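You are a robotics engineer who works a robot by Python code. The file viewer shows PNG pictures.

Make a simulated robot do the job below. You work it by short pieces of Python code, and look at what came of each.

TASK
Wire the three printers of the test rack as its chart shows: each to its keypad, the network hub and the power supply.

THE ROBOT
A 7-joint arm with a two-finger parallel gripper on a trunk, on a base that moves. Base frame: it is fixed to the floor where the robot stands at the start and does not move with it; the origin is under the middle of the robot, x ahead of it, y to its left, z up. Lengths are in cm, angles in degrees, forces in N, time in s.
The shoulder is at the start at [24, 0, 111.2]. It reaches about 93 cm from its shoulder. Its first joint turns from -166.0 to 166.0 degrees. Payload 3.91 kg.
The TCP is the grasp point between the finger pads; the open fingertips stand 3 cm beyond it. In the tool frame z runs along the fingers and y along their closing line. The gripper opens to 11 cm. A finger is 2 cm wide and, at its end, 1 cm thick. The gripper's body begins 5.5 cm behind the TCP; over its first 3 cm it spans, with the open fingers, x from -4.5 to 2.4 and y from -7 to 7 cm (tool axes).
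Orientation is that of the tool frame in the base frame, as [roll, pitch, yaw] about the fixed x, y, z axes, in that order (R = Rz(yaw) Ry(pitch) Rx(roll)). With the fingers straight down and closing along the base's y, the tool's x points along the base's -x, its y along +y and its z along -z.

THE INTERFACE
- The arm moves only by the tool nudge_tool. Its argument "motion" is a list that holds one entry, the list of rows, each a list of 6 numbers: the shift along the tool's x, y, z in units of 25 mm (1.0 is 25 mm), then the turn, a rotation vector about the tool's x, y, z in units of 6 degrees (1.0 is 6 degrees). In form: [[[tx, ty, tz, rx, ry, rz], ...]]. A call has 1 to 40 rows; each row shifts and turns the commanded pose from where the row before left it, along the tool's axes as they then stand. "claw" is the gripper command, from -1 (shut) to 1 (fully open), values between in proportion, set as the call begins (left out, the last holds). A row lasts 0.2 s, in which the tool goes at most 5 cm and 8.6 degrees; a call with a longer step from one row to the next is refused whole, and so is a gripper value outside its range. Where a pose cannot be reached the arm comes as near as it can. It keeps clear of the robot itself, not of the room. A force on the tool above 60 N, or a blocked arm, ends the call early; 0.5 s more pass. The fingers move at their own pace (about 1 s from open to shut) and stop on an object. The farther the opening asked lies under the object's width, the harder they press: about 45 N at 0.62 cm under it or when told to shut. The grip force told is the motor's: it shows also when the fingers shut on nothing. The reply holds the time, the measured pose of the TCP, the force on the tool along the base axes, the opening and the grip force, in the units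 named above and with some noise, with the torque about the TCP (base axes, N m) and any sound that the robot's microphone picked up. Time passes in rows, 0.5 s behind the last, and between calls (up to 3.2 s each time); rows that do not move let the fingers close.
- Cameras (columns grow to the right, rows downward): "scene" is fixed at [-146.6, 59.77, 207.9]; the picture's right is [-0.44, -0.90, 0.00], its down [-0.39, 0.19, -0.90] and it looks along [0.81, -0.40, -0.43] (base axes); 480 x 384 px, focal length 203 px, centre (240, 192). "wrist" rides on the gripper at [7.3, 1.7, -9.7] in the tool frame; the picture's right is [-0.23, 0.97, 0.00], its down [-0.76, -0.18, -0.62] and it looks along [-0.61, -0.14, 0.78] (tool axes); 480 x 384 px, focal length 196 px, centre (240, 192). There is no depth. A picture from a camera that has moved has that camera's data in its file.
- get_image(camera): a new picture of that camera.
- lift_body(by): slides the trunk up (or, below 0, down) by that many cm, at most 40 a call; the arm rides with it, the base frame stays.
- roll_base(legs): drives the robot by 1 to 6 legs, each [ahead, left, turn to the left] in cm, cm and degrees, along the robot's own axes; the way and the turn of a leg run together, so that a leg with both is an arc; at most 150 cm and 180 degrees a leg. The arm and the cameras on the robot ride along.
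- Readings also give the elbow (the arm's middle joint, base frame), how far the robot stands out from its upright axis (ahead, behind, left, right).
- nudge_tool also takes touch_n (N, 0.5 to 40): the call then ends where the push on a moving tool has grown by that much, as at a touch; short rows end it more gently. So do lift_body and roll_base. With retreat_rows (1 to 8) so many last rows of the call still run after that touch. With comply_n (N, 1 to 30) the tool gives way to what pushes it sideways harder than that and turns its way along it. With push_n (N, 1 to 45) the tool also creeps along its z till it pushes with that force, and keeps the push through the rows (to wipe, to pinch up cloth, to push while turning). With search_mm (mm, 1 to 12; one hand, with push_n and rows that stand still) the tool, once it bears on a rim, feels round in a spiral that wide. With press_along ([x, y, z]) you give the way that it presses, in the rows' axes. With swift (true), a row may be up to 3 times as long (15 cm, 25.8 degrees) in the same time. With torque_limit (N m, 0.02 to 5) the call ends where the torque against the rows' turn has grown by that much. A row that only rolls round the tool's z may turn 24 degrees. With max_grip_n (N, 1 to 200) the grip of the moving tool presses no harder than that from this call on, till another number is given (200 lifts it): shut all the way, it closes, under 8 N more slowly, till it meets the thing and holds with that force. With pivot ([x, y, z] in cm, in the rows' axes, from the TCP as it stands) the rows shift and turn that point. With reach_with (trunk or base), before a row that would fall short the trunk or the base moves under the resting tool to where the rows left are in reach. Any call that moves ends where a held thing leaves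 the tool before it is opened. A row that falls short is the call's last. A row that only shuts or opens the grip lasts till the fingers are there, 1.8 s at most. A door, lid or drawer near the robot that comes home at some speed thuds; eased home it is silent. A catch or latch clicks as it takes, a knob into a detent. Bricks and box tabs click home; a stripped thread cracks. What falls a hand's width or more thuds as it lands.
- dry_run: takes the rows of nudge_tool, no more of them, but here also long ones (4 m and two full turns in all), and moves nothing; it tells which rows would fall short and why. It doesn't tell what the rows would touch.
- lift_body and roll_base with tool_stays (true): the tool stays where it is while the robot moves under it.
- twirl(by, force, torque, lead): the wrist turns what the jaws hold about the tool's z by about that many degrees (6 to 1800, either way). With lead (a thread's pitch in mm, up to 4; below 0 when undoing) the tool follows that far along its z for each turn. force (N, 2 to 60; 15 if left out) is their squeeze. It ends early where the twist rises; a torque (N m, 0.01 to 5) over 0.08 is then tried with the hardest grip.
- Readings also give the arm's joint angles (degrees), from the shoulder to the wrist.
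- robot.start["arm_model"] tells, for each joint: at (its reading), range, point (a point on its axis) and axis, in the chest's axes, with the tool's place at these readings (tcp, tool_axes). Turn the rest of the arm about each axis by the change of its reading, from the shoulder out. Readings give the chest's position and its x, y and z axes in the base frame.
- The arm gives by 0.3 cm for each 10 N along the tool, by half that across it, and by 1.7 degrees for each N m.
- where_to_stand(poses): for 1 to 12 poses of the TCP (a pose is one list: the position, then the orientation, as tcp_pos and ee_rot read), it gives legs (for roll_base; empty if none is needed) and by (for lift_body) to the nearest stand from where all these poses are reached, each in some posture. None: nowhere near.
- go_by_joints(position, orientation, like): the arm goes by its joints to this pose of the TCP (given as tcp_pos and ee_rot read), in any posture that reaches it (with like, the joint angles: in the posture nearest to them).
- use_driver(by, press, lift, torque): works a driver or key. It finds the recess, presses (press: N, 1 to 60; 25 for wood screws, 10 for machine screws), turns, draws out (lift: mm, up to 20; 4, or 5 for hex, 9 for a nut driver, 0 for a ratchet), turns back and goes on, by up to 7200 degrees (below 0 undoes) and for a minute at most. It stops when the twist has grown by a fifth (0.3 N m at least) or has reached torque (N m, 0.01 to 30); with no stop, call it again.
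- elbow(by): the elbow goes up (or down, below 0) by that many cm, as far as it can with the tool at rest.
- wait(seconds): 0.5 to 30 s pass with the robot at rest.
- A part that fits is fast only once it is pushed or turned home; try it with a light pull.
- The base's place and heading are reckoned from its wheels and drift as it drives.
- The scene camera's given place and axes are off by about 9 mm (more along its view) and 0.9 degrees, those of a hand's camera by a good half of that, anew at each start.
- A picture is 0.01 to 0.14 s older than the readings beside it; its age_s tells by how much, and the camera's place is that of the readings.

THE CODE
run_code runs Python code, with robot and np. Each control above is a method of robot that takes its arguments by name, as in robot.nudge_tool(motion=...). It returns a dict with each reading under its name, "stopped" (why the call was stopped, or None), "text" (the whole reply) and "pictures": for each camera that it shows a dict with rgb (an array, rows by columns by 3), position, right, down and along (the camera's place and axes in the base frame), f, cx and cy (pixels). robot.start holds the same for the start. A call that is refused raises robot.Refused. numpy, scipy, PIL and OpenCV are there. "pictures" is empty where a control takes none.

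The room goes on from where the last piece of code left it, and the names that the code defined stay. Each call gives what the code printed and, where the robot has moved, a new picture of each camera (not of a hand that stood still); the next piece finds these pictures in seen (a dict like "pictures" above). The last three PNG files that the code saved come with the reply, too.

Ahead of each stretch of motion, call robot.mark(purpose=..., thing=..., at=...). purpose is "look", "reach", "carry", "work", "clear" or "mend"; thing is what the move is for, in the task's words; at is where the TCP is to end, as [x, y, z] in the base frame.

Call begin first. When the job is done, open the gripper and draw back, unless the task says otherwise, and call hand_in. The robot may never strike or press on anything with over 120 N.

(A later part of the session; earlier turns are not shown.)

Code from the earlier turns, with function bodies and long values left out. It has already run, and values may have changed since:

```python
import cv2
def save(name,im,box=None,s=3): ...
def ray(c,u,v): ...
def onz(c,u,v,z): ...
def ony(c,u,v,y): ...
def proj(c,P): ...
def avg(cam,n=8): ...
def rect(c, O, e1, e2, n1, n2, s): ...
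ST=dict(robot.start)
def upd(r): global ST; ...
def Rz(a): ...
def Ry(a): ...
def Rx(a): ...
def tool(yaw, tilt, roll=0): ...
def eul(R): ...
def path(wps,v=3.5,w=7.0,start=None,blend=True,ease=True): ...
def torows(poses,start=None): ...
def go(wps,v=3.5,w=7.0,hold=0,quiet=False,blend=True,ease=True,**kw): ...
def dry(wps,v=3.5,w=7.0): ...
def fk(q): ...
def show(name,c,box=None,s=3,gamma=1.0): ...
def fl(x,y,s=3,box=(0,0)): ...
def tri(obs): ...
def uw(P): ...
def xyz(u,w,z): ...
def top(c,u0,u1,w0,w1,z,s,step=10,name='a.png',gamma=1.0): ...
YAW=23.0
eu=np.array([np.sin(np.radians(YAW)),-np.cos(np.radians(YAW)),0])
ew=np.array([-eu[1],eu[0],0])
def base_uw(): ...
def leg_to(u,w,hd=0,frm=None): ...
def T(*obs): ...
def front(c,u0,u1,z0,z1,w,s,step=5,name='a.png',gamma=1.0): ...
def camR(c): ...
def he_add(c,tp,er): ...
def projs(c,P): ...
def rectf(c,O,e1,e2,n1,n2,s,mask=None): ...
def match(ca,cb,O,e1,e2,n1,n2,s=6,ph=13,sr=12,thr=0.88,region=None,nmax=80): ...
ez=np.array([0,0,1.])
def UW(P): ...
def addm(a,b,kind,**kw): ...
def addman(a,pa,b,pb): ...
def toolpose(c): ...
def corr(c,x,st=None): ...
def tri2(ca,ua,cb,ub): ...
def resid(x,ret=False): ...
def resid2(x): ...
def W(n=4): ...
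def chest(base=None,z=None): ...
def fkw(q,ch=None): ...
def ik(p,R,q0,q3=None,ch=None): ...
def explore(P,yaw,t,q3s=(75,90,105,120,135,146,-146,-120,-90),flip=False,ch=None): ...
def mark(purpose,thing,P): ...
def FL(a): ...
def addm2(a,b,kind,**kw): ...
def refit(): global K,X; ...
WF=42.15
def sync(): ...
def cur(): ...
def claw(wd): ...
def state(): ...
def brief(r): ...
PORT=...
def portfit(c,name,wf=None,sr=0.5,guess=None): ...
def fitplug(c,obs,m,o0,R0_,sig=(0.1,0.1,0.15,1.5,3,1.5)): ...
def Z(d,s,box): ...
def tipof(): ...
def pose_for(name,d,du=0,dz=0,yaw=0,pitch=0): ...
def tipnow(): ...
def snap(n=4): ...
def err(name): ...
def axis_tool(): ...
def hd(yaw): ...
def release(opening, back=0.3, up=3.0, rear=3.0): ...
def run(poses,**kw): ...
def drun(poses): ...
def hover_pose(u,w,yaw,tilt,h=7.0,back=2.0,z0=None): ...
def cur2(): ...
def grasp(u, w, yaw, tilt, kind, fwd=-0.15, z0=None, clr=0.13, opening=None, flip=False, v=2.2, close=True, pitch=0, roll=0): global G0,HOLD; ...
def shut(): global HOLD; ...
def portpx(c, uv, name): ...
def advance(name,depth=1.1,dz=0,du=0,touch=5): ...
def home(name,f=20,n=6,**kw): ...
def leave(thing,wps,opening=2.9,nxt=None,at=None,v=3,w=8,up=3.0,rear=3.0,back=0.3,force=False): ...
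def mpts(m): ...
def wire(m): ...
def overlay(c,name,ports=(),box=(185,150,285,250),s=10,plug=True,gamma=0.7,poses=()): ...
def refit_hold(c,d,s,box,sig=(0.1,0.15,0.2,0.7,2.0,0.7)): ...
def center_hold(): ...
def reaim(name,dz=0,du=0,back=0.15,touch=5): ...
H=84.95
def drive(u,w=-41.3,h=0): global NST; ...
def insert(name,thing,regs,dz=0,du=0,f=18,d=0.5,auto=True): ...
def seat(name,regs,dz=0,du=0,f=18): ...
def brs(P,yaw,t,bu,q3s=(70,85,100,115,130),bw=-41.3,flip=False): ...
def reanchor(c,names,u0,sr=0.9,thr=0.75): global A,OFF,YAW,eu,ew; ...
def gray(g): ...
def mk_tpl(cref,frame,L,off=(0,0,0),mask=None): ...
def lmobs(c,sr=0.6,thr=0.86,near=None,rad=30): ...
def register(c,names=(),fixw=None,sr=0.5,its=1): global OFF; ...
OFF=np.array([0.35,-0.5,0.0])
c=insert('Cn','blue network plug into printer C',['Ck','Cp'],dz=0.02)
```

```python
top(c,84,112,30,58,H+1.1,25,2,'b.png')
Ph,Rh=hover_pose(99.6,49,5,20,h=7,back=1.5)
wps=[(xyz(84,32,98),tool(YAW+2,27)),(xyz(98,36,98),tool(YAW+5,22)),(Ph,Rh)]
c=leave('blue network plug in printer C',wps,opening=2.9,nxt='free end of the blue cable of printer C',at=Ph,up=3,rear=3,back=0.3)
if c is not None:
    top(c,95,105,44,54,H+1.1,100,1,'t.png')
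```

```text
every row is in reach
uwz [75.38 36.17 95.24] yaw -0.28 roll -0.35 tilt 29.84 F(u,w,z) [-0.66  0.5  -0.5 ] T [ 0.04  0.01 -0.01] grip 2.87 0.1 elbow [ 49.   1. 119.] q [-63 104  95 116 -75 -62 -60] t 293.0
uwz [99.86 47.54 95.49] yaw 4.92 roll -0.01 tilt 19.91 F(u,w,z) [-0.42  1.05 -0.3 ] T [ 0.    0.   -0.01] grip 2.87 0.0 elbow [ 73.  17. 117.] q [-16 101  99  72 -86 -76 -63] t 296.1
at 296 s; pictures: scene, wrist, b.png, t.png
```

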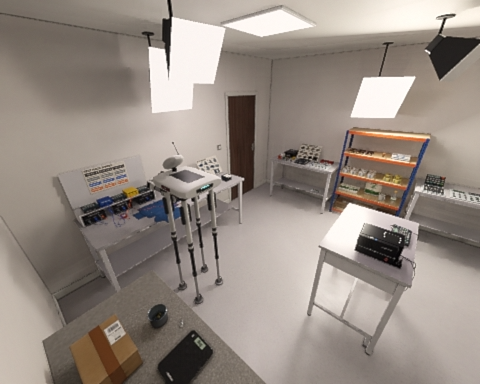

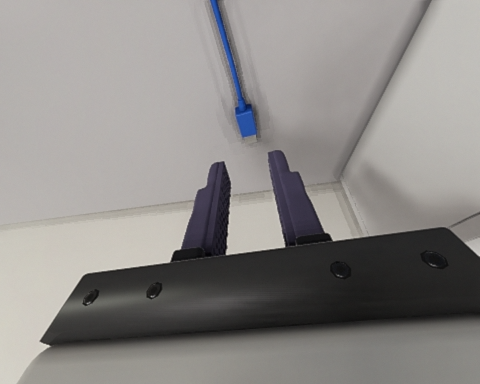

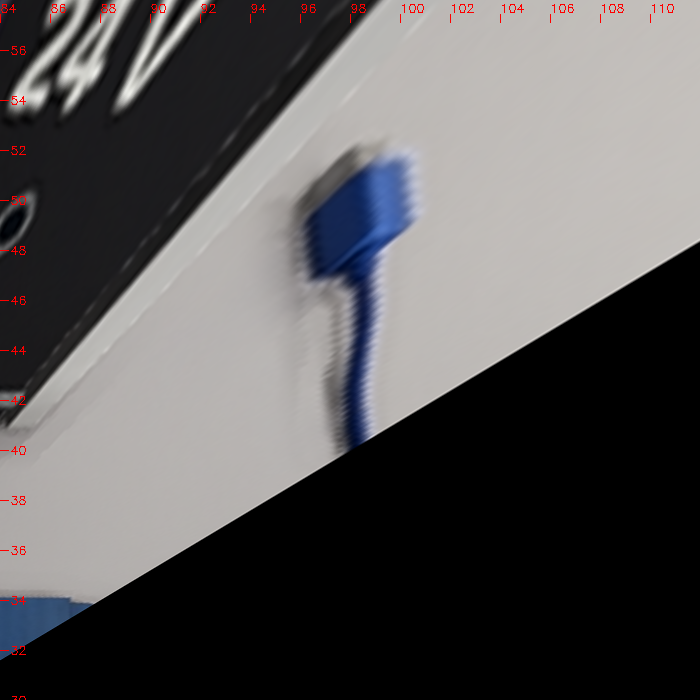

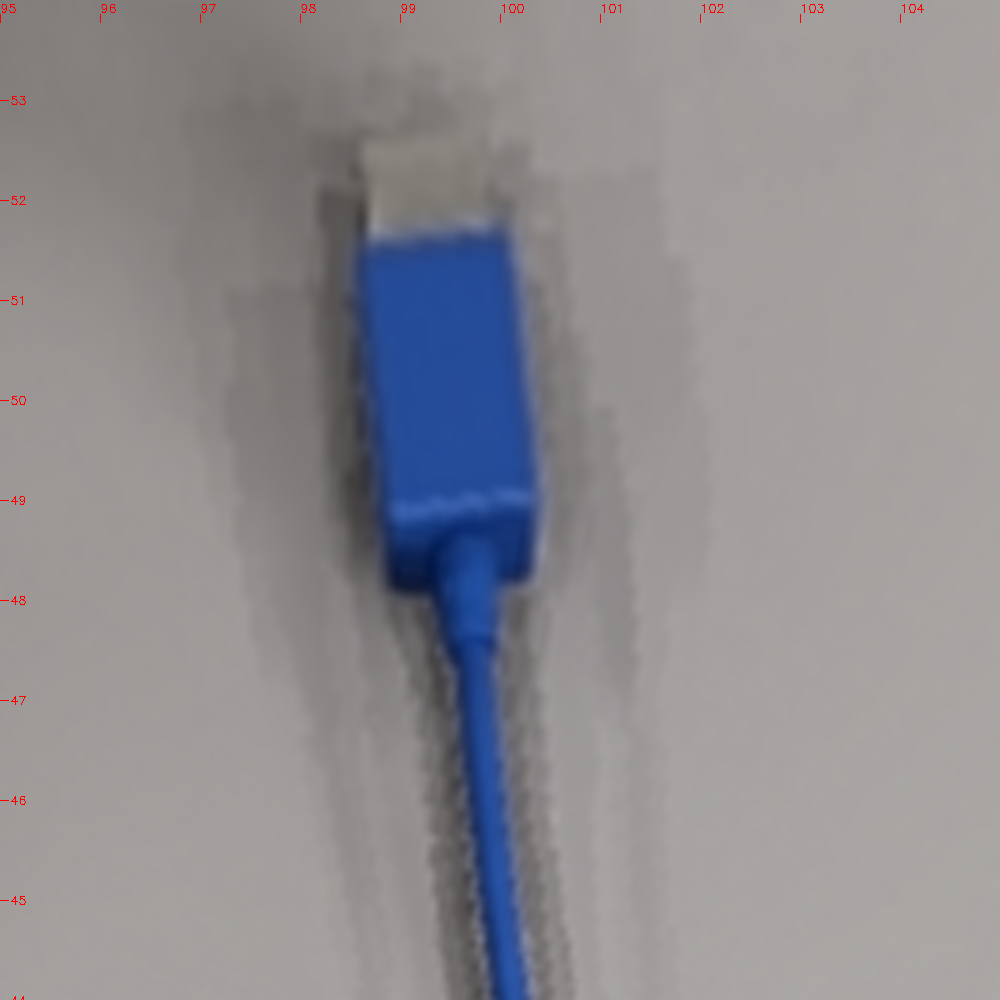

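```python
mark('reach','free end of the blue cable of printer C',xyz(99.6,49.2,H+3.3))
c=grasp(99.6,48.96,5.5,20,'blue',fwd=0.25,clr=0.18)
center_hold(); overlay(c,'b.png',[])
if abs(ST['grip_width']-1.48)<0.12:
    Pp,Rp_=pose_for('N3',3.0)
    p0,Ra=cur()
    wps=[(p0+6*ez-2*ew,Ra),(xyz(96,32,100),tool(YAW+5,20)),(xyz(66,24,106),tool(YAW+3,20)),(xyz(39,27,105.5),Rp_),(Pp-2.5*ew+0.5*ez,Rp_),(Pp,Rp_)]
    pa=path(wps,v=3.0,w=7)
    if drun(pa):
        mark('carry','blue network plug of printer C to network 3',Pp); r=run(pa)
        c=snap(); register(c,['N3'],sr=0.8,its=3); print(err('N3')); overlay(c,'a.png',['N3'])
```

```text
uwz [99.49 49.25 88.22] yaw 5.46 roll 0.01 tilt 20.10 F(u,w,z) [0.43 0.25 0.1 ] T [-0.01  0.01  0.01] grip 2.87 0.0 elbow [ 74.  18. 113.] q [-13  96 103  68 -82 -70 -63] t 297.7
uwz [99.48 49.24 88.23] yaw 5.46 roll 0.02 tilt 20.11 F(u,w,z) [-0.7  -0.35  0.7 ] T [ 0.01  0.04 -0.02] grip 1.48 45.0 elbow [ 74.  18. 113.] q [-13  96 103  68 -82 -70 -63] t 298.4
   > mean force: [-0.1, -0.17, -0.05]
hold [ 1.21 -0.09  2.46]
every row is in reach
uwz [ 36.43  35.16 103.06] yaw 0.46 roll 0.20 tilt 20.05 F(u,w,z) [0.49 0.12 0.2 ] T [ 0.05  0.01 -0.01] grip 1.48 45.1 elbow [ 45.  -6. 115.] q [-77  95  79  68 -93 -82   8] t 305.2
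OFF [ 0.4  -0.47 -0.08  0.06 -0.19] n 11 1 rms px 0.46
[ 0.14 -3.11 -0.01]
at 305 s; pictures: scene, wrist, b.png, a.png
```

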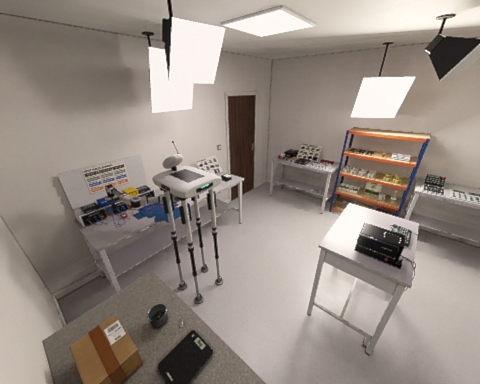

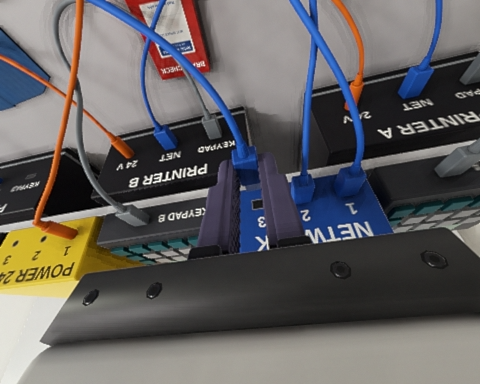

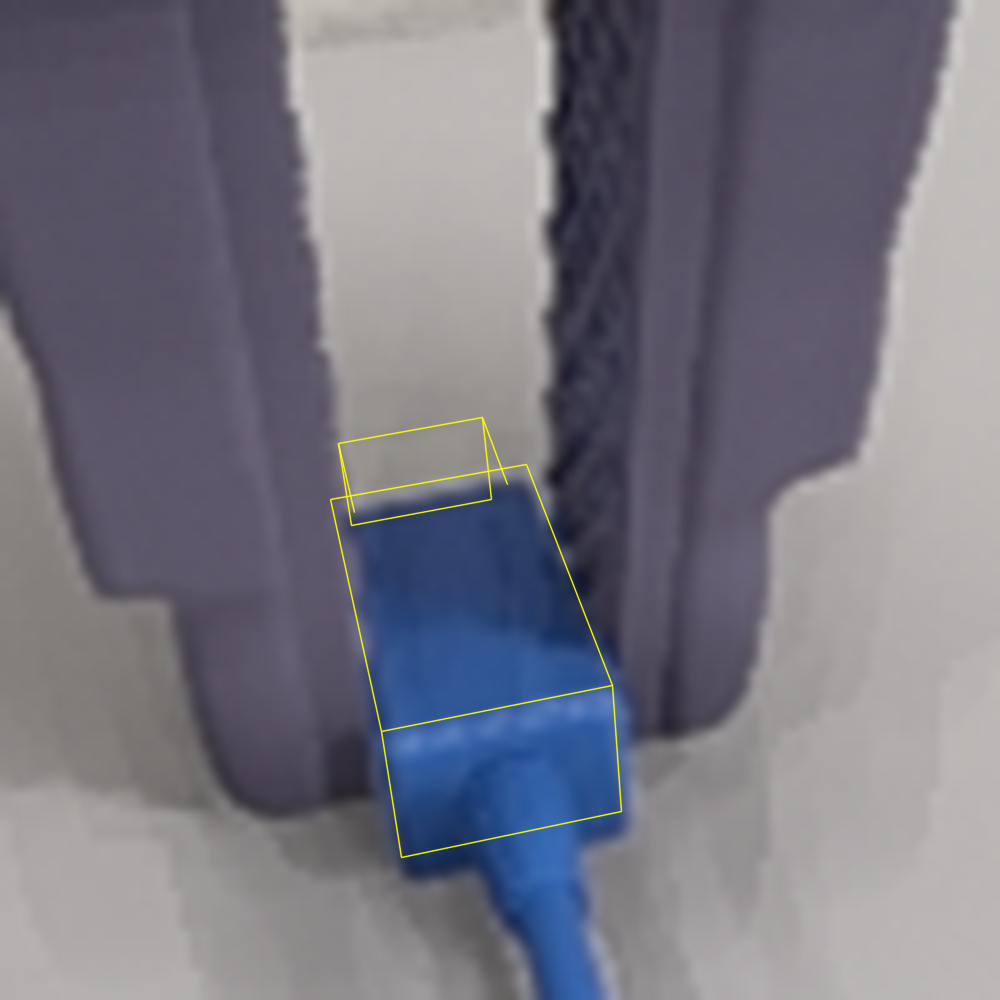

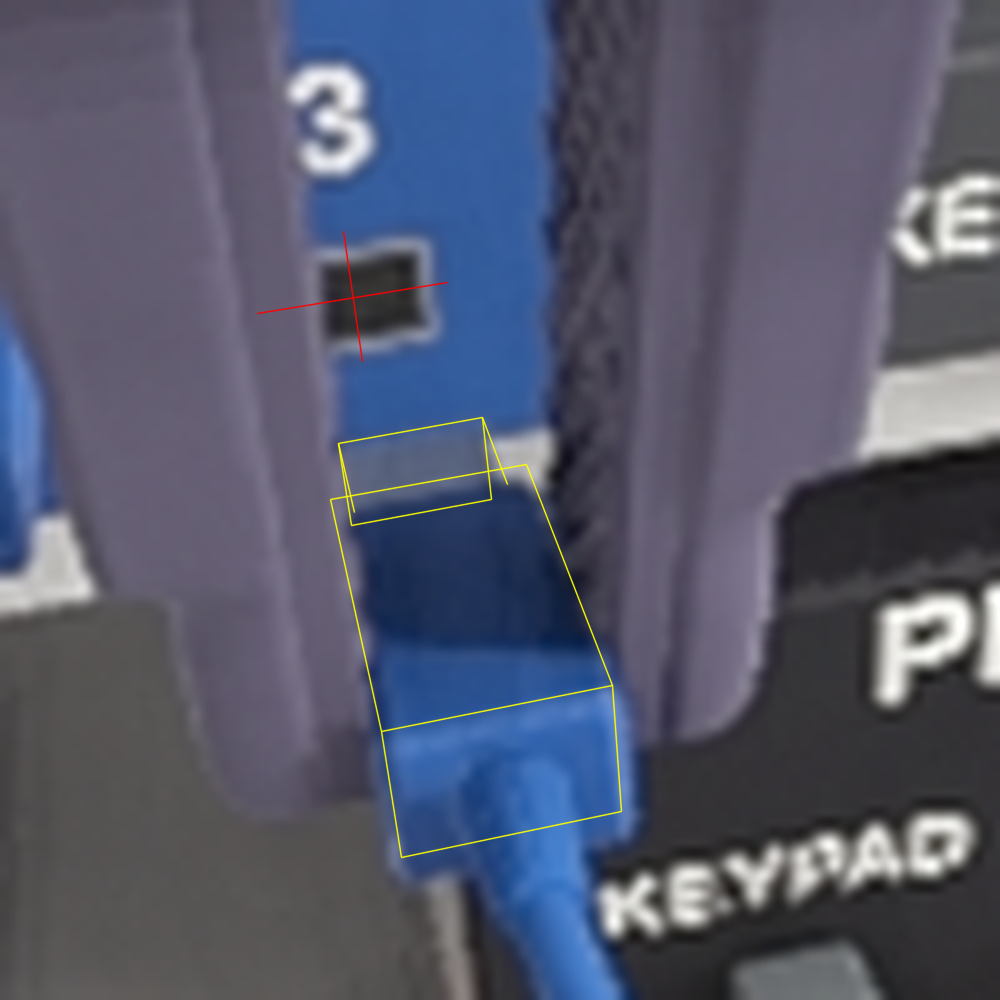

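```python
refit_hold(c,dict(tTR=(486,436),TFR=(528,482),TRL=(385,746),TRR=(618,700),BRL=(403,880),BRR=(630,832)),10,(185,150),sig=(0.12,0.05,0.2,0.5,1.0,0.5))
print(err('N3'), portfit(c,'N3',wf=WF+OFF[1],sr=0.5,guess=(PORT['N3'][0]+OFF[0],PORT['N3'][1]+OFF[2])), PORT['N3'],OFF)
c=insert('N3','blue network plug of printer C into network 3',['N3','P2','P3'],dz=0.02,du=0.04)
```

```text
fit d(f,l,v,roll,pitch-down,yaw) [-0.11 -0.01 -0.07  0.    0.67  0.11] res px [ 0.   0.1 -0.2  0.  -0.1 -0.3  0.1 -0.3 -0.2  0.4  0.4  0.2]
hold [ 1.33 -0.05  2.49] tilt for level plug 20.8 side 0.1
[ 0.14 -3.22 -0.12] [ 36.46 100.3    0.94] (35.9, 100.42) [ 0.4  -0.47 -0.08]
OFF [ 0.43 -0.41  0.1  -0.17 -0.09] n 11 1 rms px 0.15
near [-0.04 -0.43 -0.08]
uwz [ 36.25  38.29 103.24] yaw -0.29 roll -0.26 tilt 20.65 F(u,w,z) [ 1.58 -0.89 -3.2 ] T [-0.09 -0.01 -0.02] grip 1.48 45.7 elbow [ 46.  -3. 115.] q [-71  95  79  60 -93 -82  11] t 307.6
stopped in row 4: the force on the tool  []
OFF [ 0.45 -0.48  0.09 -0.11 -0.02] n 11 1 rms px 0.13
touch [-0.03 -0.05 -0.08]
uwz [ 36.33  39.55 103.22] yaw 0.19 roll 0.69 tilt 21.12 F(u,w,z) [ 2.37 -3.62  0.5 ] T [-0.06 -0.09 -0.02] grip 1.48 44.7 elbow [ 47.  -2. 115.] q [-69  95  79  58 -91 -81  11] t 312.1
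   STOPPED stopped in row 3: it sank and bears again, or is held from two sides; the commanded pose is now the measured one
   > mean force: [-4.87, -3.82, -2.25]
   > the tool went since the first touch: [0.59, 0.18, -0.04]
   > heard: snap
   > stopped in row 3: it sank and bears again, or is held from two sides; the commanded pose is now the measured one
err [-0.03  1.23 -0.07]
OFF [ 0.42 -0.31  0.1  -0.08  0.  ] n 10 0 rms px 0.13
home [-0.    1.07 -0.08]
at 312 s; pictures: scene, wrist, b.png, a.png
```

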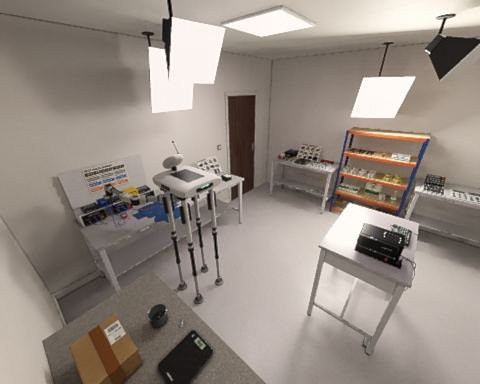

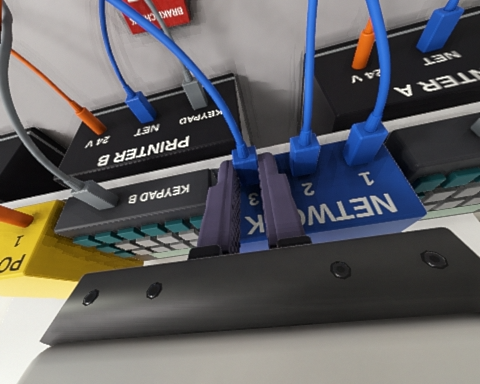

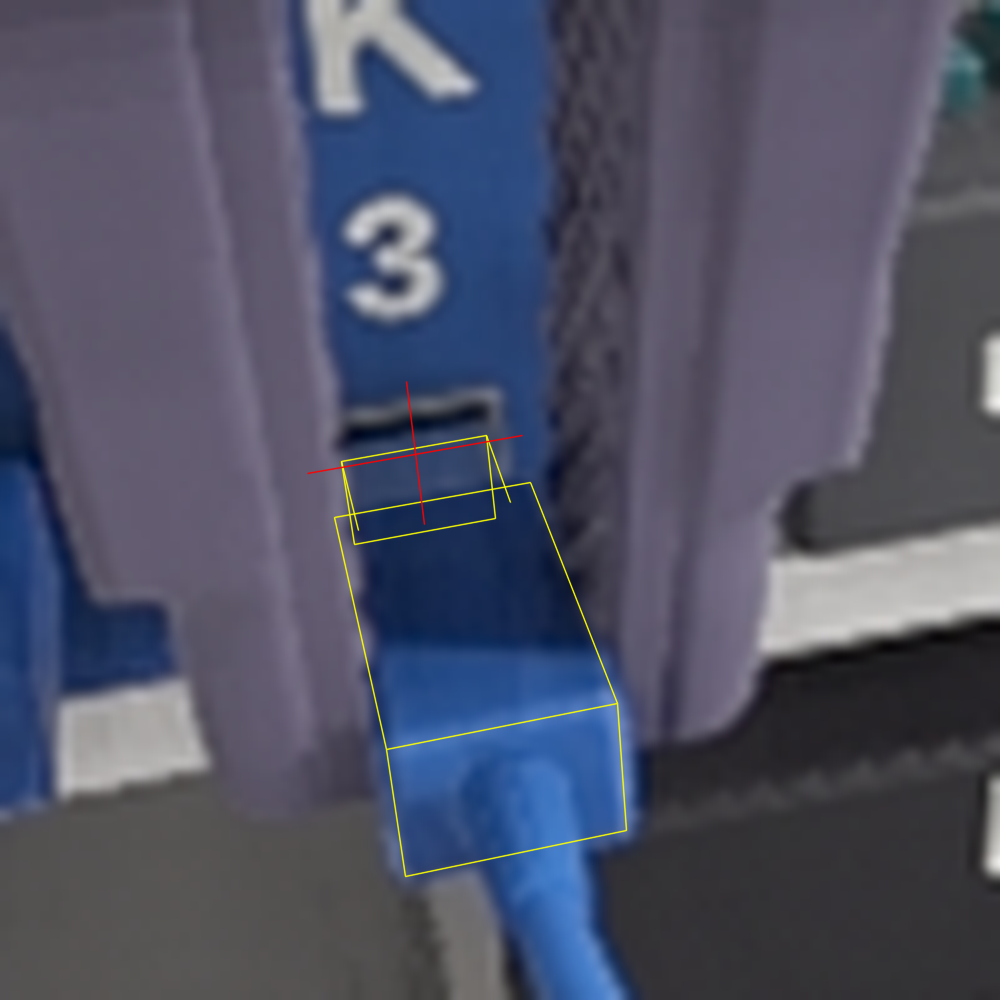

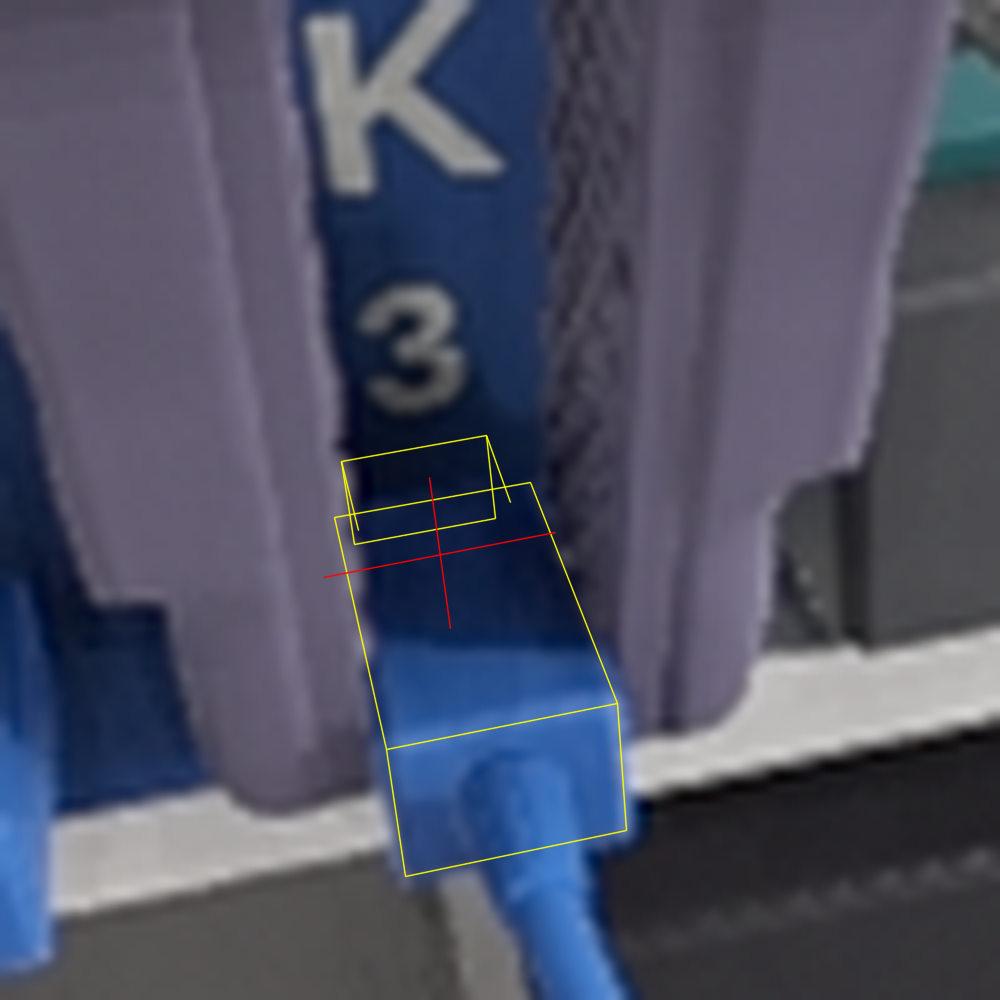

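```python
for bu in (130,140,150):
    print('grey',bu); brs((153,49,H+3.3),-115,30,bu,q3s=(85,100,115))
for bu in (100,104,108,112):
    print('base',bu)
    print(' or1'); brs((126.3,40.4,H+3.3),88,27,bu,q3s=(85,100))
    print(' or1b'); brs((126.5,44.7,H+3.3),88,21,bu,q3s=(85,100))
    print(' P2'); brs((60.1,39,103),0,21,bu,q3s=(85,100))
    print(' Ck'); brs((68.1,39,92.5),0,30,bu,q3s=(85,100))
    print(' orB'); brs((105,6,H+3.4),-115,21,bu,q3s=(85,100))
print(robot.start['text'][:1500])
print([k for k in ST.keys()])
```

```text
grey 130
    130 [  -1.   85.   85.   24. -113.  -89.   93.] elbow [133.  19. 108.]
    130 [  -1.   88.  100.   24. -128.  -86.   95.] elbow [133.  19. 109.]
    130 [   0.   91.  115.   24. -144.  -84.   97.] elbow [133.  19. 110.]
grey 140
    140 [ -15.   84.   85.   36. -112.  -90.   95.] elbow [134.  18. 108.]
    140 [ -15.   89.  100.   36. -127.  -86.   97.] elbow [134.  19. 110.]
    140 [ -13.   94.  115.   36. -143.  -83.  100.] elbow [135.  19. 112.]
grey 150
    150 [ -22.   84.   85.   35. -112.  -95.  102.] elbow [140.  17. 108.]
    150 [ -22.   89.  100.   35. -127.  -91.  105.] elbow [140.  18. 110.]
    150 [ -21.   93.  115.   35. -142.  -87.  108.] elbow [140.  18. 112.]
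base 100
 or1
    100 [   5.   83.   85.   54.  -66. -112. -143.] elbow [107.  18. 107.]
    100 [   6.   91.  100.   54.  -82. -105. -146.] elbow [107.  18. 111.]
 or1b
    100 [  10.   85.   85.   39.  -68. -104. -134.] elbow [109.  18. 108.]
    100 [  10.   90.  100.   39.  -83.  -99. -136.] elbow [110.  18. 111.]
 P2
    100 [-73.  99.  85.  67. -98. -77.   6.] elbow [ 67.  -3. 117.]
    100 [ -73.  108.  100.   67. -114.  -68.    8.] elbow [ 68.  -4. 122.]
 Ck
    100 [-80.  84.  85.  90. -78. -65. -11.] elbow [ 65.  -7. 108.]
    100 [-79.  99. 100.  90. -93. -51. -12.] elbow [ 66.  -7. 116.]
 orB
base 104
 or1
    104 [  -2.   82.   85.   62.  -65. -113. -144.] elbow [106.  19. 107.]
    104 [  -1.   91.  100.   62.  -81. -105. -147.] elbow [107.  19. 111.]
 or1b
    104 [   1.   84.   85.   49.  -68. -106. -136.] elbow [108.  19. 108.]
    104 [   2.   91.  100.   49.  -83.  -99. -138.] elbow [109.  19. 111.]
 P2
    104 [-71.  98.  85.  58. -99. -78.  13.] elbow [ 71.  -2. 117.]
    104 [ -71.  106.  100.   58. -115.  -70.   15.] elbow [ 72.  -2. 121.]
 Ck
    104 [-80.  84.  85.  84. -82. -64.  -4.] elbow [ 69.  -7. 108.]
    104 [-79.  98. 100.  84. -97. -51.  -4.] elbow [ 70.  -7. 115.]
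 orB
base 108
 or1
    108 [  -8.   82.   85.   68.  -65. -114. -144.] elbow [106.  19. 106.]
    108 [  -8.   92.  100.   68.  -81. -104. -147.] elbow [107.  19. 112.]
 or1b
    108 [  -5.   84.   85.   56.  -68. -106. -137.] elbow [108.  19. 107.]
    108 [  -5.   92.  100.   56.  -83.  -99. -139.] elbow [108.  19. 112.]
 P2
    108 [ -67.   98.   85.   45. -100.  -80.   22.] elbow [ 76.  -0. 116.]
    108 [ -67.  104.  100.   45. -115.  -74.   24.] elbow [ 77.  -0. 119.]
 Ck
    108 [-79.  85.  85.  77. -86. -64.   3.] elbow [ 73.  -7. 108.]
    108 [ -79.   97.  100.   77. -101.  -52.    4.] elbow [ 74.  -7. 115.]
 orB
    108 [ -94.   51.   85.  145.  -91. -115.   61.] elbow [ 80. -15.  89.]
    108 [ -92.   97.  100.  145. -105.  -69.   67.] elbow [ 72. -15. 115.]
base 112
 or1
    112 [ -14.   81.   85.   73.  -64. -114. -143.] elbow [107.  18. 106.]
    112 [ -14.   92.  100.   73.  -80. -104. -146.] elbow [107.  19. 112.]
 or1b
    112 [ -11.   83.   85.   62.  -67. -107. -136.] elbow [108.  19. 107.]
    112 [ -11.   92.  100.   62.  -83.  -98. -138.] elbow [109.  19. 112.]
 P2
    112 [ -58.   98.   85.   22. -101.  -82.   36.] elbow [ 84.   5. 116.]
    112 [ -58.  101.  100.   22. -116.  -79.   36.] elbow [ 84.   5. 117.]
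 Ck
    112 [-78.  86.  85.  69. -90. -64.  11.] elbow [ 78.  -6. 109.]
    112 [ -78.   96.  100.   69. -105.  -53.   12.] elbow [ 78.  -6. 114.]
 orB
    112 [-100.   54.   85.  143.  -92. -115.   68.] elbow [ 82. -18.  90.]
    112 [ -98.   98.  100.  143. -107.  -72.   76.] elbow [ 76. -18. 115.]
time_s: 0.0
tcp_pos: [41.79, -37.62, 110.85]
ee_rot: [180.0, 0.0, 179.9]
ft_force: [0.1, 0.0, 0.4]
ft_torque: [0.03, 0.02, -0.03]
grip_width: 11.0
grasp_force: 0.0
joint angles: [3.1, 112.0, 72.8, 111.6, 63.1, 96.7, 60.3]
elbow: [56.57, -5.2, 125.57]
trunk travel left (down, up): [-62.7, 5.6]
robot x, y, heading: [-0.24, 0.2, 0.0]
stands out: [64.3, 34.0, 34.0, 44.6]
chest position: [14.02, 0.03, 111.09]
chest axes: [[1.0, 0.0, 0.0], [0.0, 1.0, 0.0], [0.0, 0.0, 1.0]]
['stopped', 'text', 'time_s', 'tcp_pos', 'ee_rot', 'ft_force', 'ft_torque', 'grip_width', 'grasp_force', 'joint angles', 'elbow', 'trunk travel left (down, up)', 'robot x, y, heading', 'stands out', 'chest position', 'chest axes', 'pictures', 'arm_model', "joints allow a turn about the tool's z of", 'P', 'R', 'Pt', 'stopped in row 7', 'mean force', 'stopped in row 11', 'heard', 'stopped in row 10', 'stopped in row 8', 'stopped in row 5', 'stopped in row 4', 'the tool went since the first touch', 'stopped in row 3', 'stopped in row 6']
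at 312 s; pictures: none, as the robot has not moved
```

```python
Pt_,Rt_=xyz(88,33,110),tool(YAW-95,30)
wps=[(xyz(44,29,111),tool(YAW-10,22)),(xyz(68,28,112),tool(YAW-55,27)),(Pt_,Rt_)]
c=leave('blue network plug in network 3',wps,opening=2.4,nxt='grey keypad cable for printer C',at=xyz(149,33,110),up=4,rear=1.5,back=0.1,v=3.5)
if c is not None:
    show('b.png',c)
```

```text
every row is in reach
uwz [ 37.07  36.99 107.05] yaw -0.53 roll 0.91 tilt 21.21 F(u,w,z) [-0.33 -0.51  0.  ] T [-0.02 -0.02 -0.02] grip 2.36 0.0 elbow [ 46.  -4. 116.] q [-73  97  76  64 -92 -85   9] t 314.2
uwz [ 88.28  33.06 110.43] yaw -94.98 roll 0.06 tilt 30.45 F(u,w,z) [-0.72  0.85  0.  ] T [-0.02 -0.03 -0.03] grip 2.36 0.0 elbow [ 55.   9. 114.] q [ -46   91   67   94 -115  -91   42] t 318.2
at 318 s; pictures: scene, wrist, b.png
```

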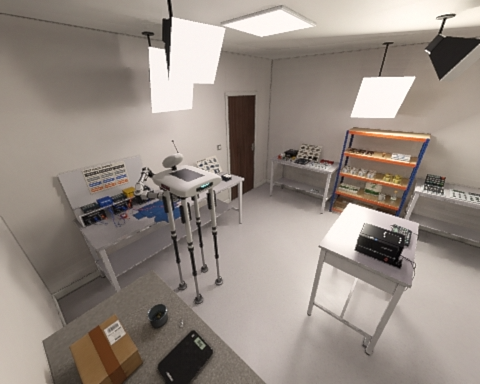

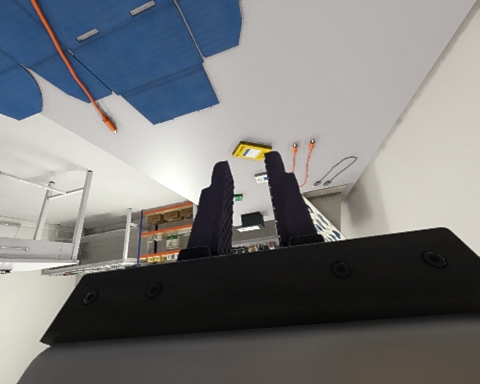

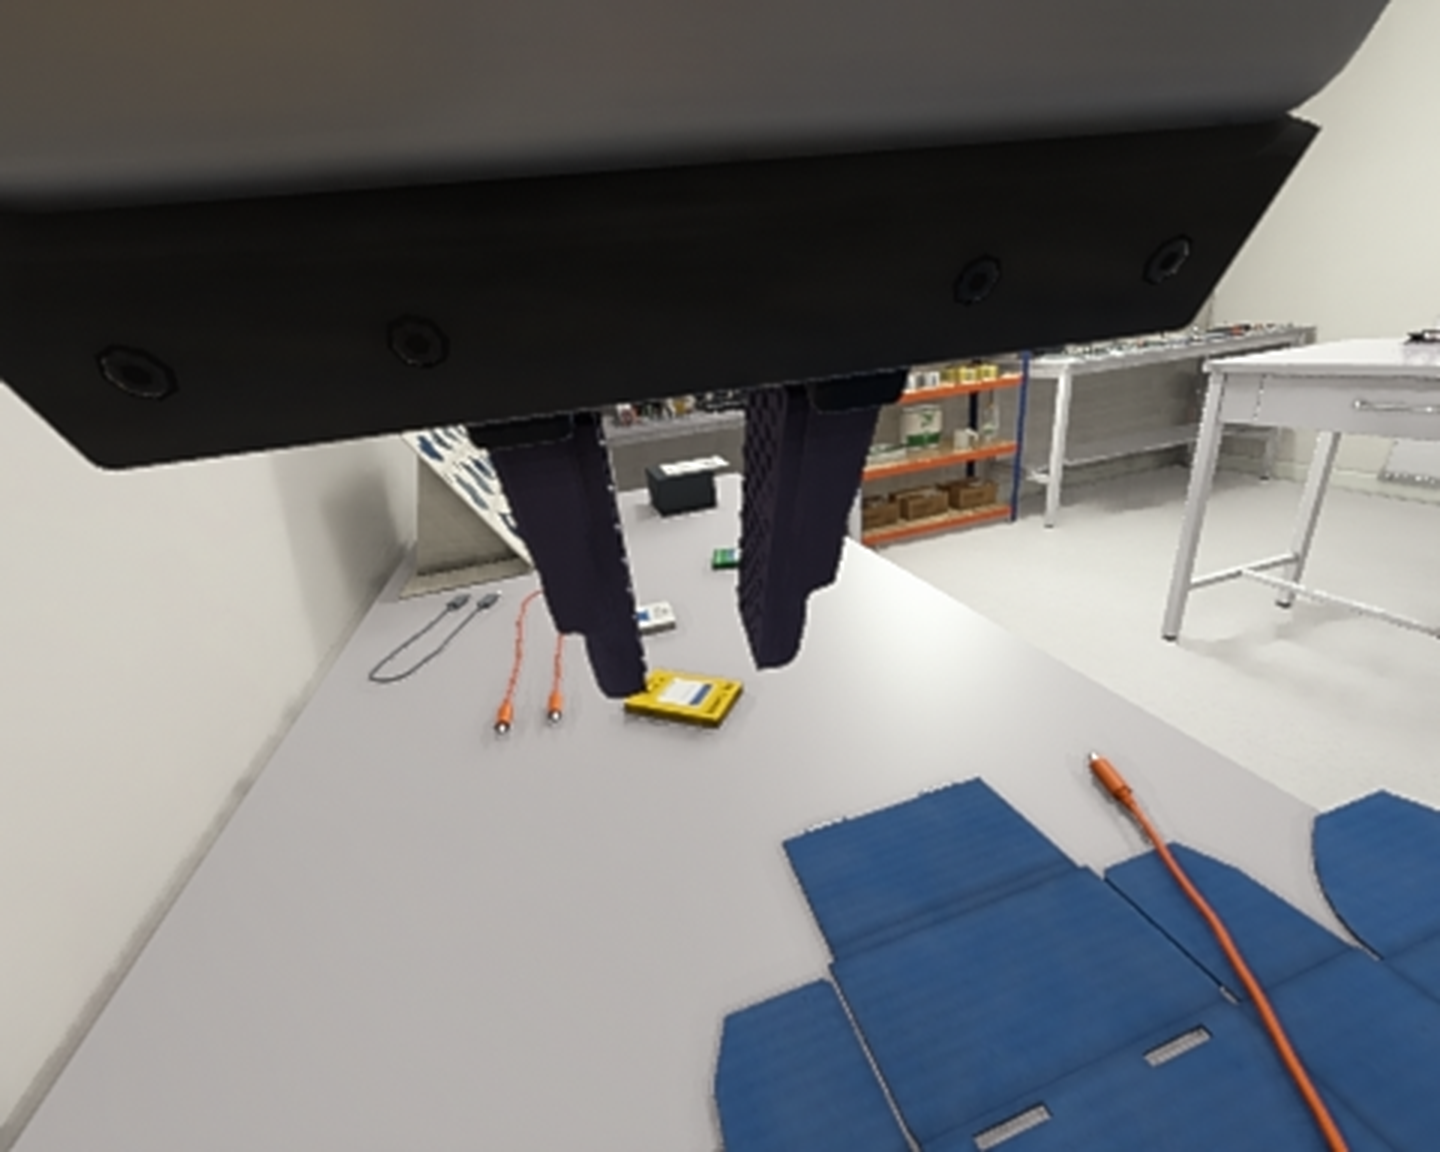

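```python
c=avg('wrist',5) if False else c
top(c,75,185,-8,75,H+0.4,10,5,'t.png')
```

```text
at 318 s; pictures: t.png
```

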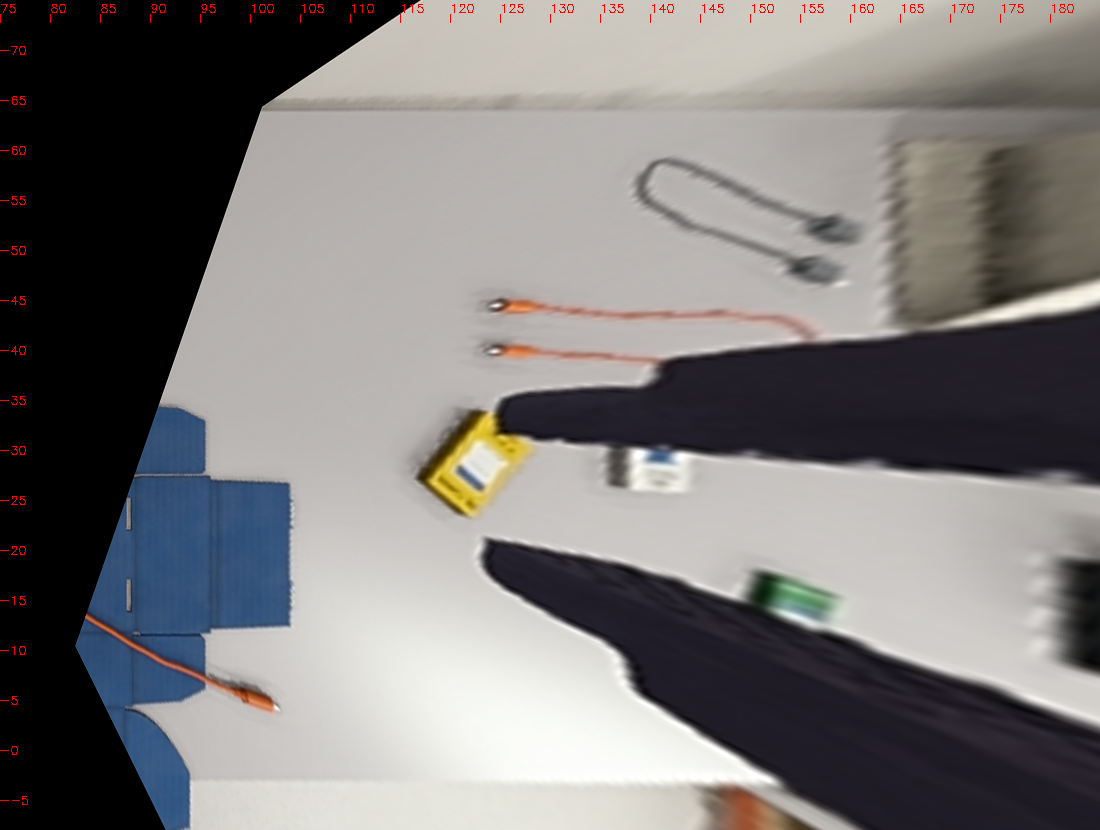

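```python
mark('reach','grey keypad cable for printer C',xyz(149,33,110))
r=drive(140)
if not r['stopped']:
    Ph,Rh=hover_pose(154.5,48.8,-113,30,h=7,back=3)
    pa=path([(Ph+4*ez-3*ew,Rh),(Ph,Rh)],v=2.8,w=7)
    if drun(pa):
        mark('reach','grey keypad cable for printer C',Ph); r=run(pa,claw=claw(2.9)); c=snap()
        top(c,148,164,42,58,H+0.9,60,1,'t.png')
```

```text
uwz [148.98  32.87 110.41] yaw -95.56 roll 0.01 tilt 30.24 F(u,w,z) [ 0.72 -0.85 -0.4 ] T [-0.   -0.03 -0.05] grip 2.36 0.0 elbow [116.  10. 114.] q [ -46   91   67   94 -115  -91   42] t 323.2
base [139.02 -42.06  -0.76]
every row is in reach
uwz [151.79  49.94  95.21] yaw -113.01 roll 0.06 tilt 30.40 F(u,w,z) [-0.25 -0.33  0.4 ] T [ 0.01 -0.    0.02] grip 2.9 0.1 elbow [137.  18. 111.] q [ -10   87   73   24 -103  -98   96] t 325.6
at 326 s; pictures: scene, wrist, t.png
```

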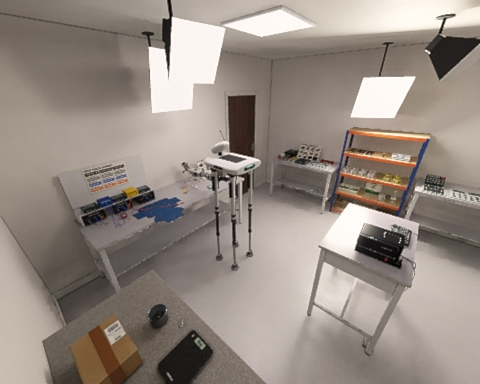

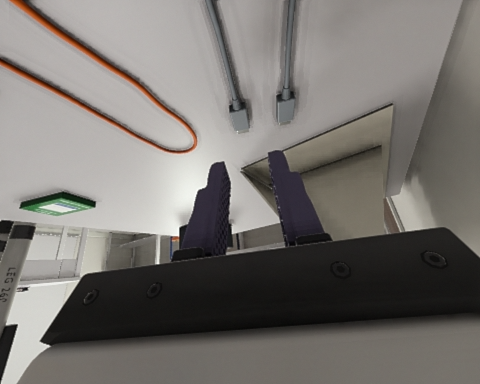

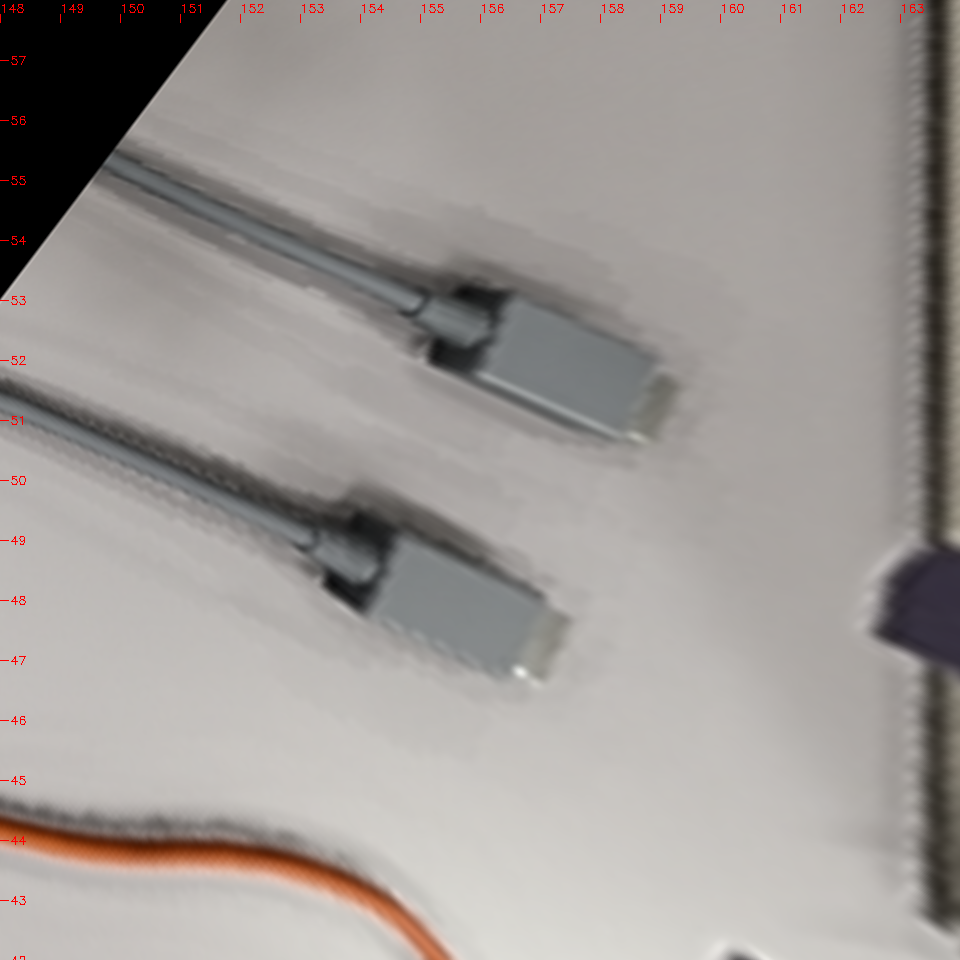

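```python
top(c,152,159,45,52,H+0.9,140,1,'t.png')
Pg,Rg=hover_pose(154.35,48.52,-115,30,h=0,back=0.15)
drun(path([(Pg+2.5*ez,Rg),(Pg,Rg)],v=2))
```

```text
every row is in reach
at 326 s; pictures: scene, wrist, t.png
```

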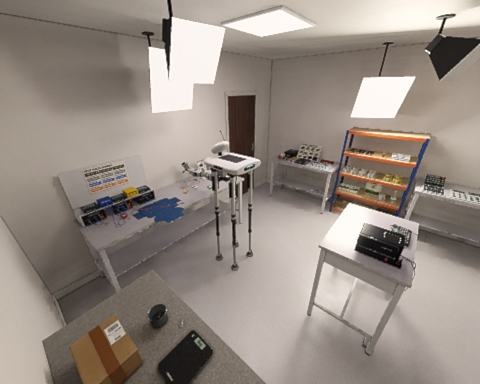

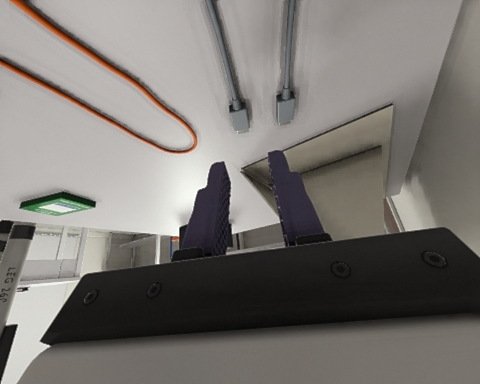

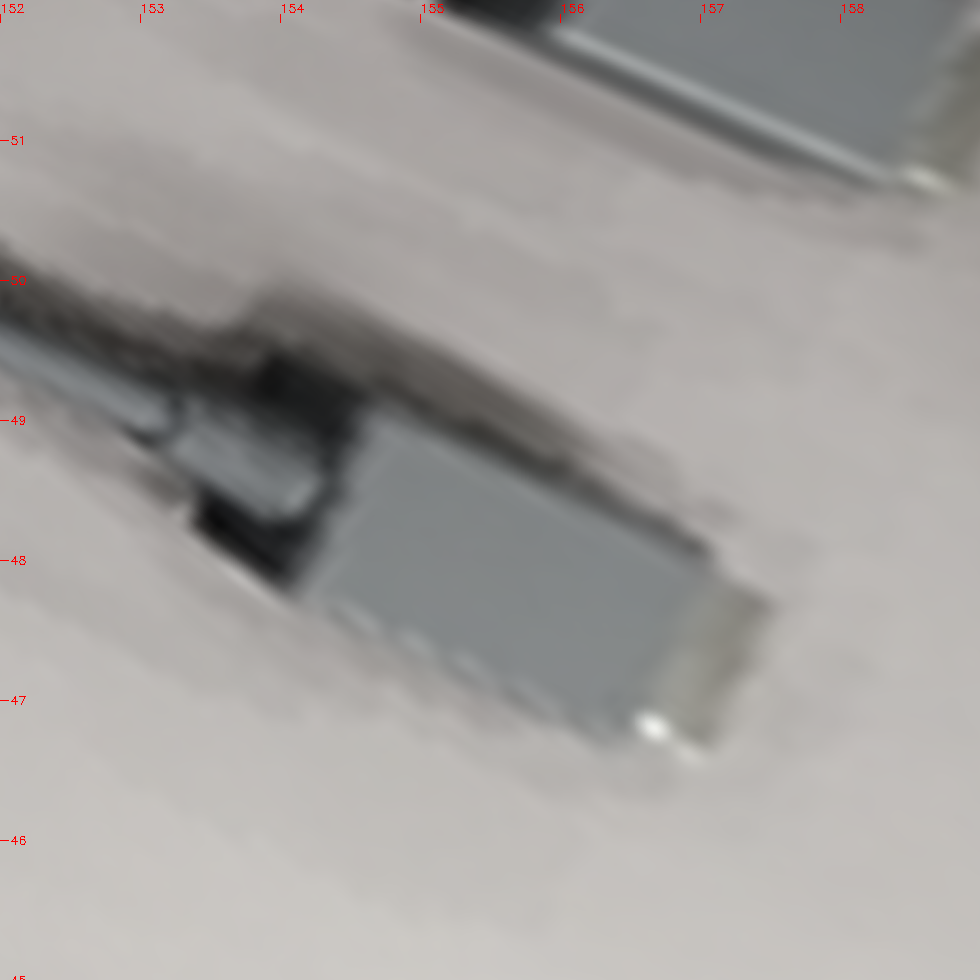

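```python
mark('reach','grey keypad plug for printer C',xyz(154.2,48.5,H+3.3))
c=grasp(154.37,48.47,-115.1,30,'grey',fwd=-0.15,clr=0.16)
center_hold(); overlay(c,'b.png',[])
for Pq,yy,tt in [((103,48,134),15,52),((97,22,129),60,50),((84,26,112),60,40),((72,30,97),35,31)]:
    print(Pq); brs(Pq,yy,tt,107,q3s=(70,85,100))
p0,Ra=cur()
wps=[(p0+6*ez-1.0*eu,Ra),(xyz(148,48.5,106),tool(YAW-80,36)),(xyz(141,50,122),tool(YAW-30,46)),(xyz(135,48,134),tool(YAW+15,52))]
pa=path(wps,v=3,w=7); drun(pa); print(len(pa))
```

```text
uwz [154.39  48.59  88.15] yaw -115.24 roll -0.15 tilt 29.63 F(u,w,z) [-0.41  0.07  0.3 ] T [-0.01 -0.04 -0.01] grip 2.9 0.1 elbow [136.  18. 107.] q [ -11   80   73   31 -100  -94   95] t 327.0
uwz [154.39  48.6   88.15] yaw -115.23 roll -0.14 tilt 29.61 F(u,w,z) [-0.09  0.04 -0.4 ] T [ 0.01 -0.    0.  ] grip 1.46 45.1 elbow [136.  18. 107.] q [ -11   80   73   31 -100  -94   95] t 327.8
   > mean force: [0.09, -0.22, 0.18]
hold [ 1.33 -0.12  2.4 ]
(103, 48, 134)
    107 [-46. 120.  70.  78. -75. -82. -52.] elbow [ 87.   7. 131.]
(97, 22, 129)
(84, 26, 112)
    107 [ -80.  101.   70.  121.  -69. -108.  -94.] elbow [ 73.  -8. 120.]
(72, 30, 97)
    107 [-86.  70.  70. 108. -52. -93. -44.] elbow [ 73. -12. 101.]
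    107 [-91.  89.  85. 108. -66. -76. -54.] elbow [ 71. -14. 111.]
    107 [-90. 109. 100. 108. -78. -57. -61.] elbow [ 73. -13. 123.]
every row is in reach
22
at 328 s; pictures: scene, wrist, b.png
```

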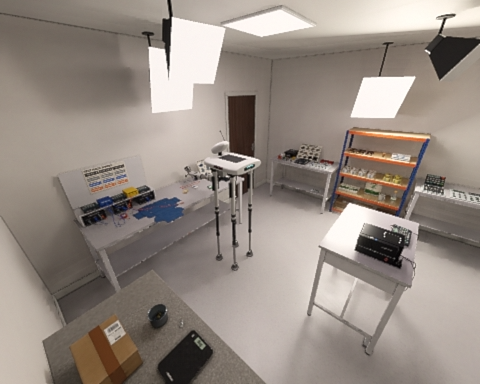

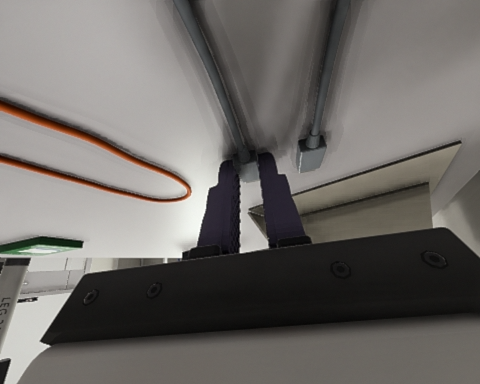

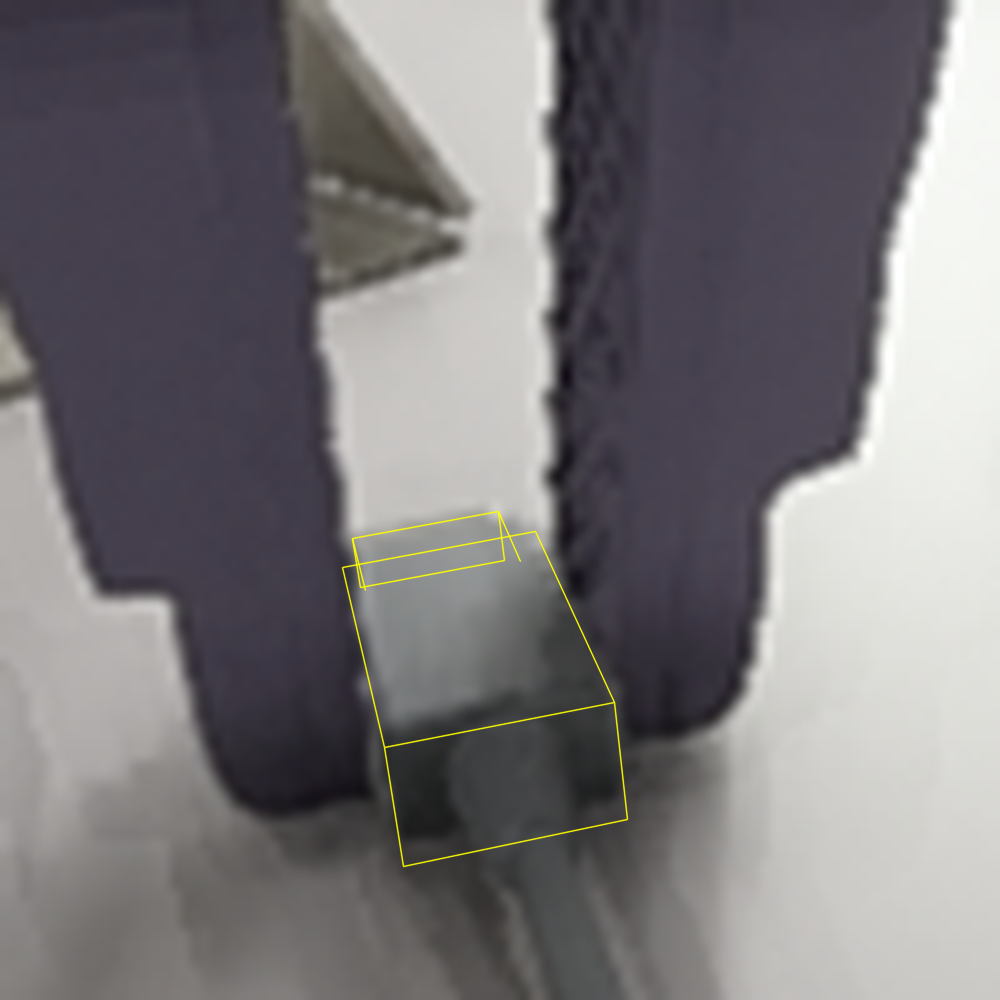

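```python
mark('carry','grey keypad cable for printer C',xyz(135,48,134)); r=run(pa)
c=snap(); show('b.png',c)
for Pq,yy,tt in [((97,22,129),60,50),((95,25,128),55,50),((95,25,128),55,60)]:
    print(Pq,yy,tt); brs(Pq,yy,tt,107,q3s=(25,40,55,65))
cs=avg('scene',8)
im=np.clip(cs['rgb'],0,255).astype(np.uint8)[110:240,130:280]
cv2.imwrite('t.png',cv2.resize(im,None,fx=7,fy=7,interpolation=cv2.INTER_CUBIC)[:,:,::-1])
```

```text
uwz [134.81  47.8  133.92] yaw 15.31 roll -0.06 tilt 52.03 F(u,w,z) [-0.16 -0.37  0.1 ] T [ 0.03 -0.01 -0.02] grip 1.46 45.0 elbow [120.   9. 127.] q [-42 113  61  75 -65 -90 -48] t 332.8
(97, 22, 129) 60 50
(95, 25, 128) 55 50
(95, 25, 128) 55 60
at 344 s; pictures: scene, wrist, b.png, t.png
```

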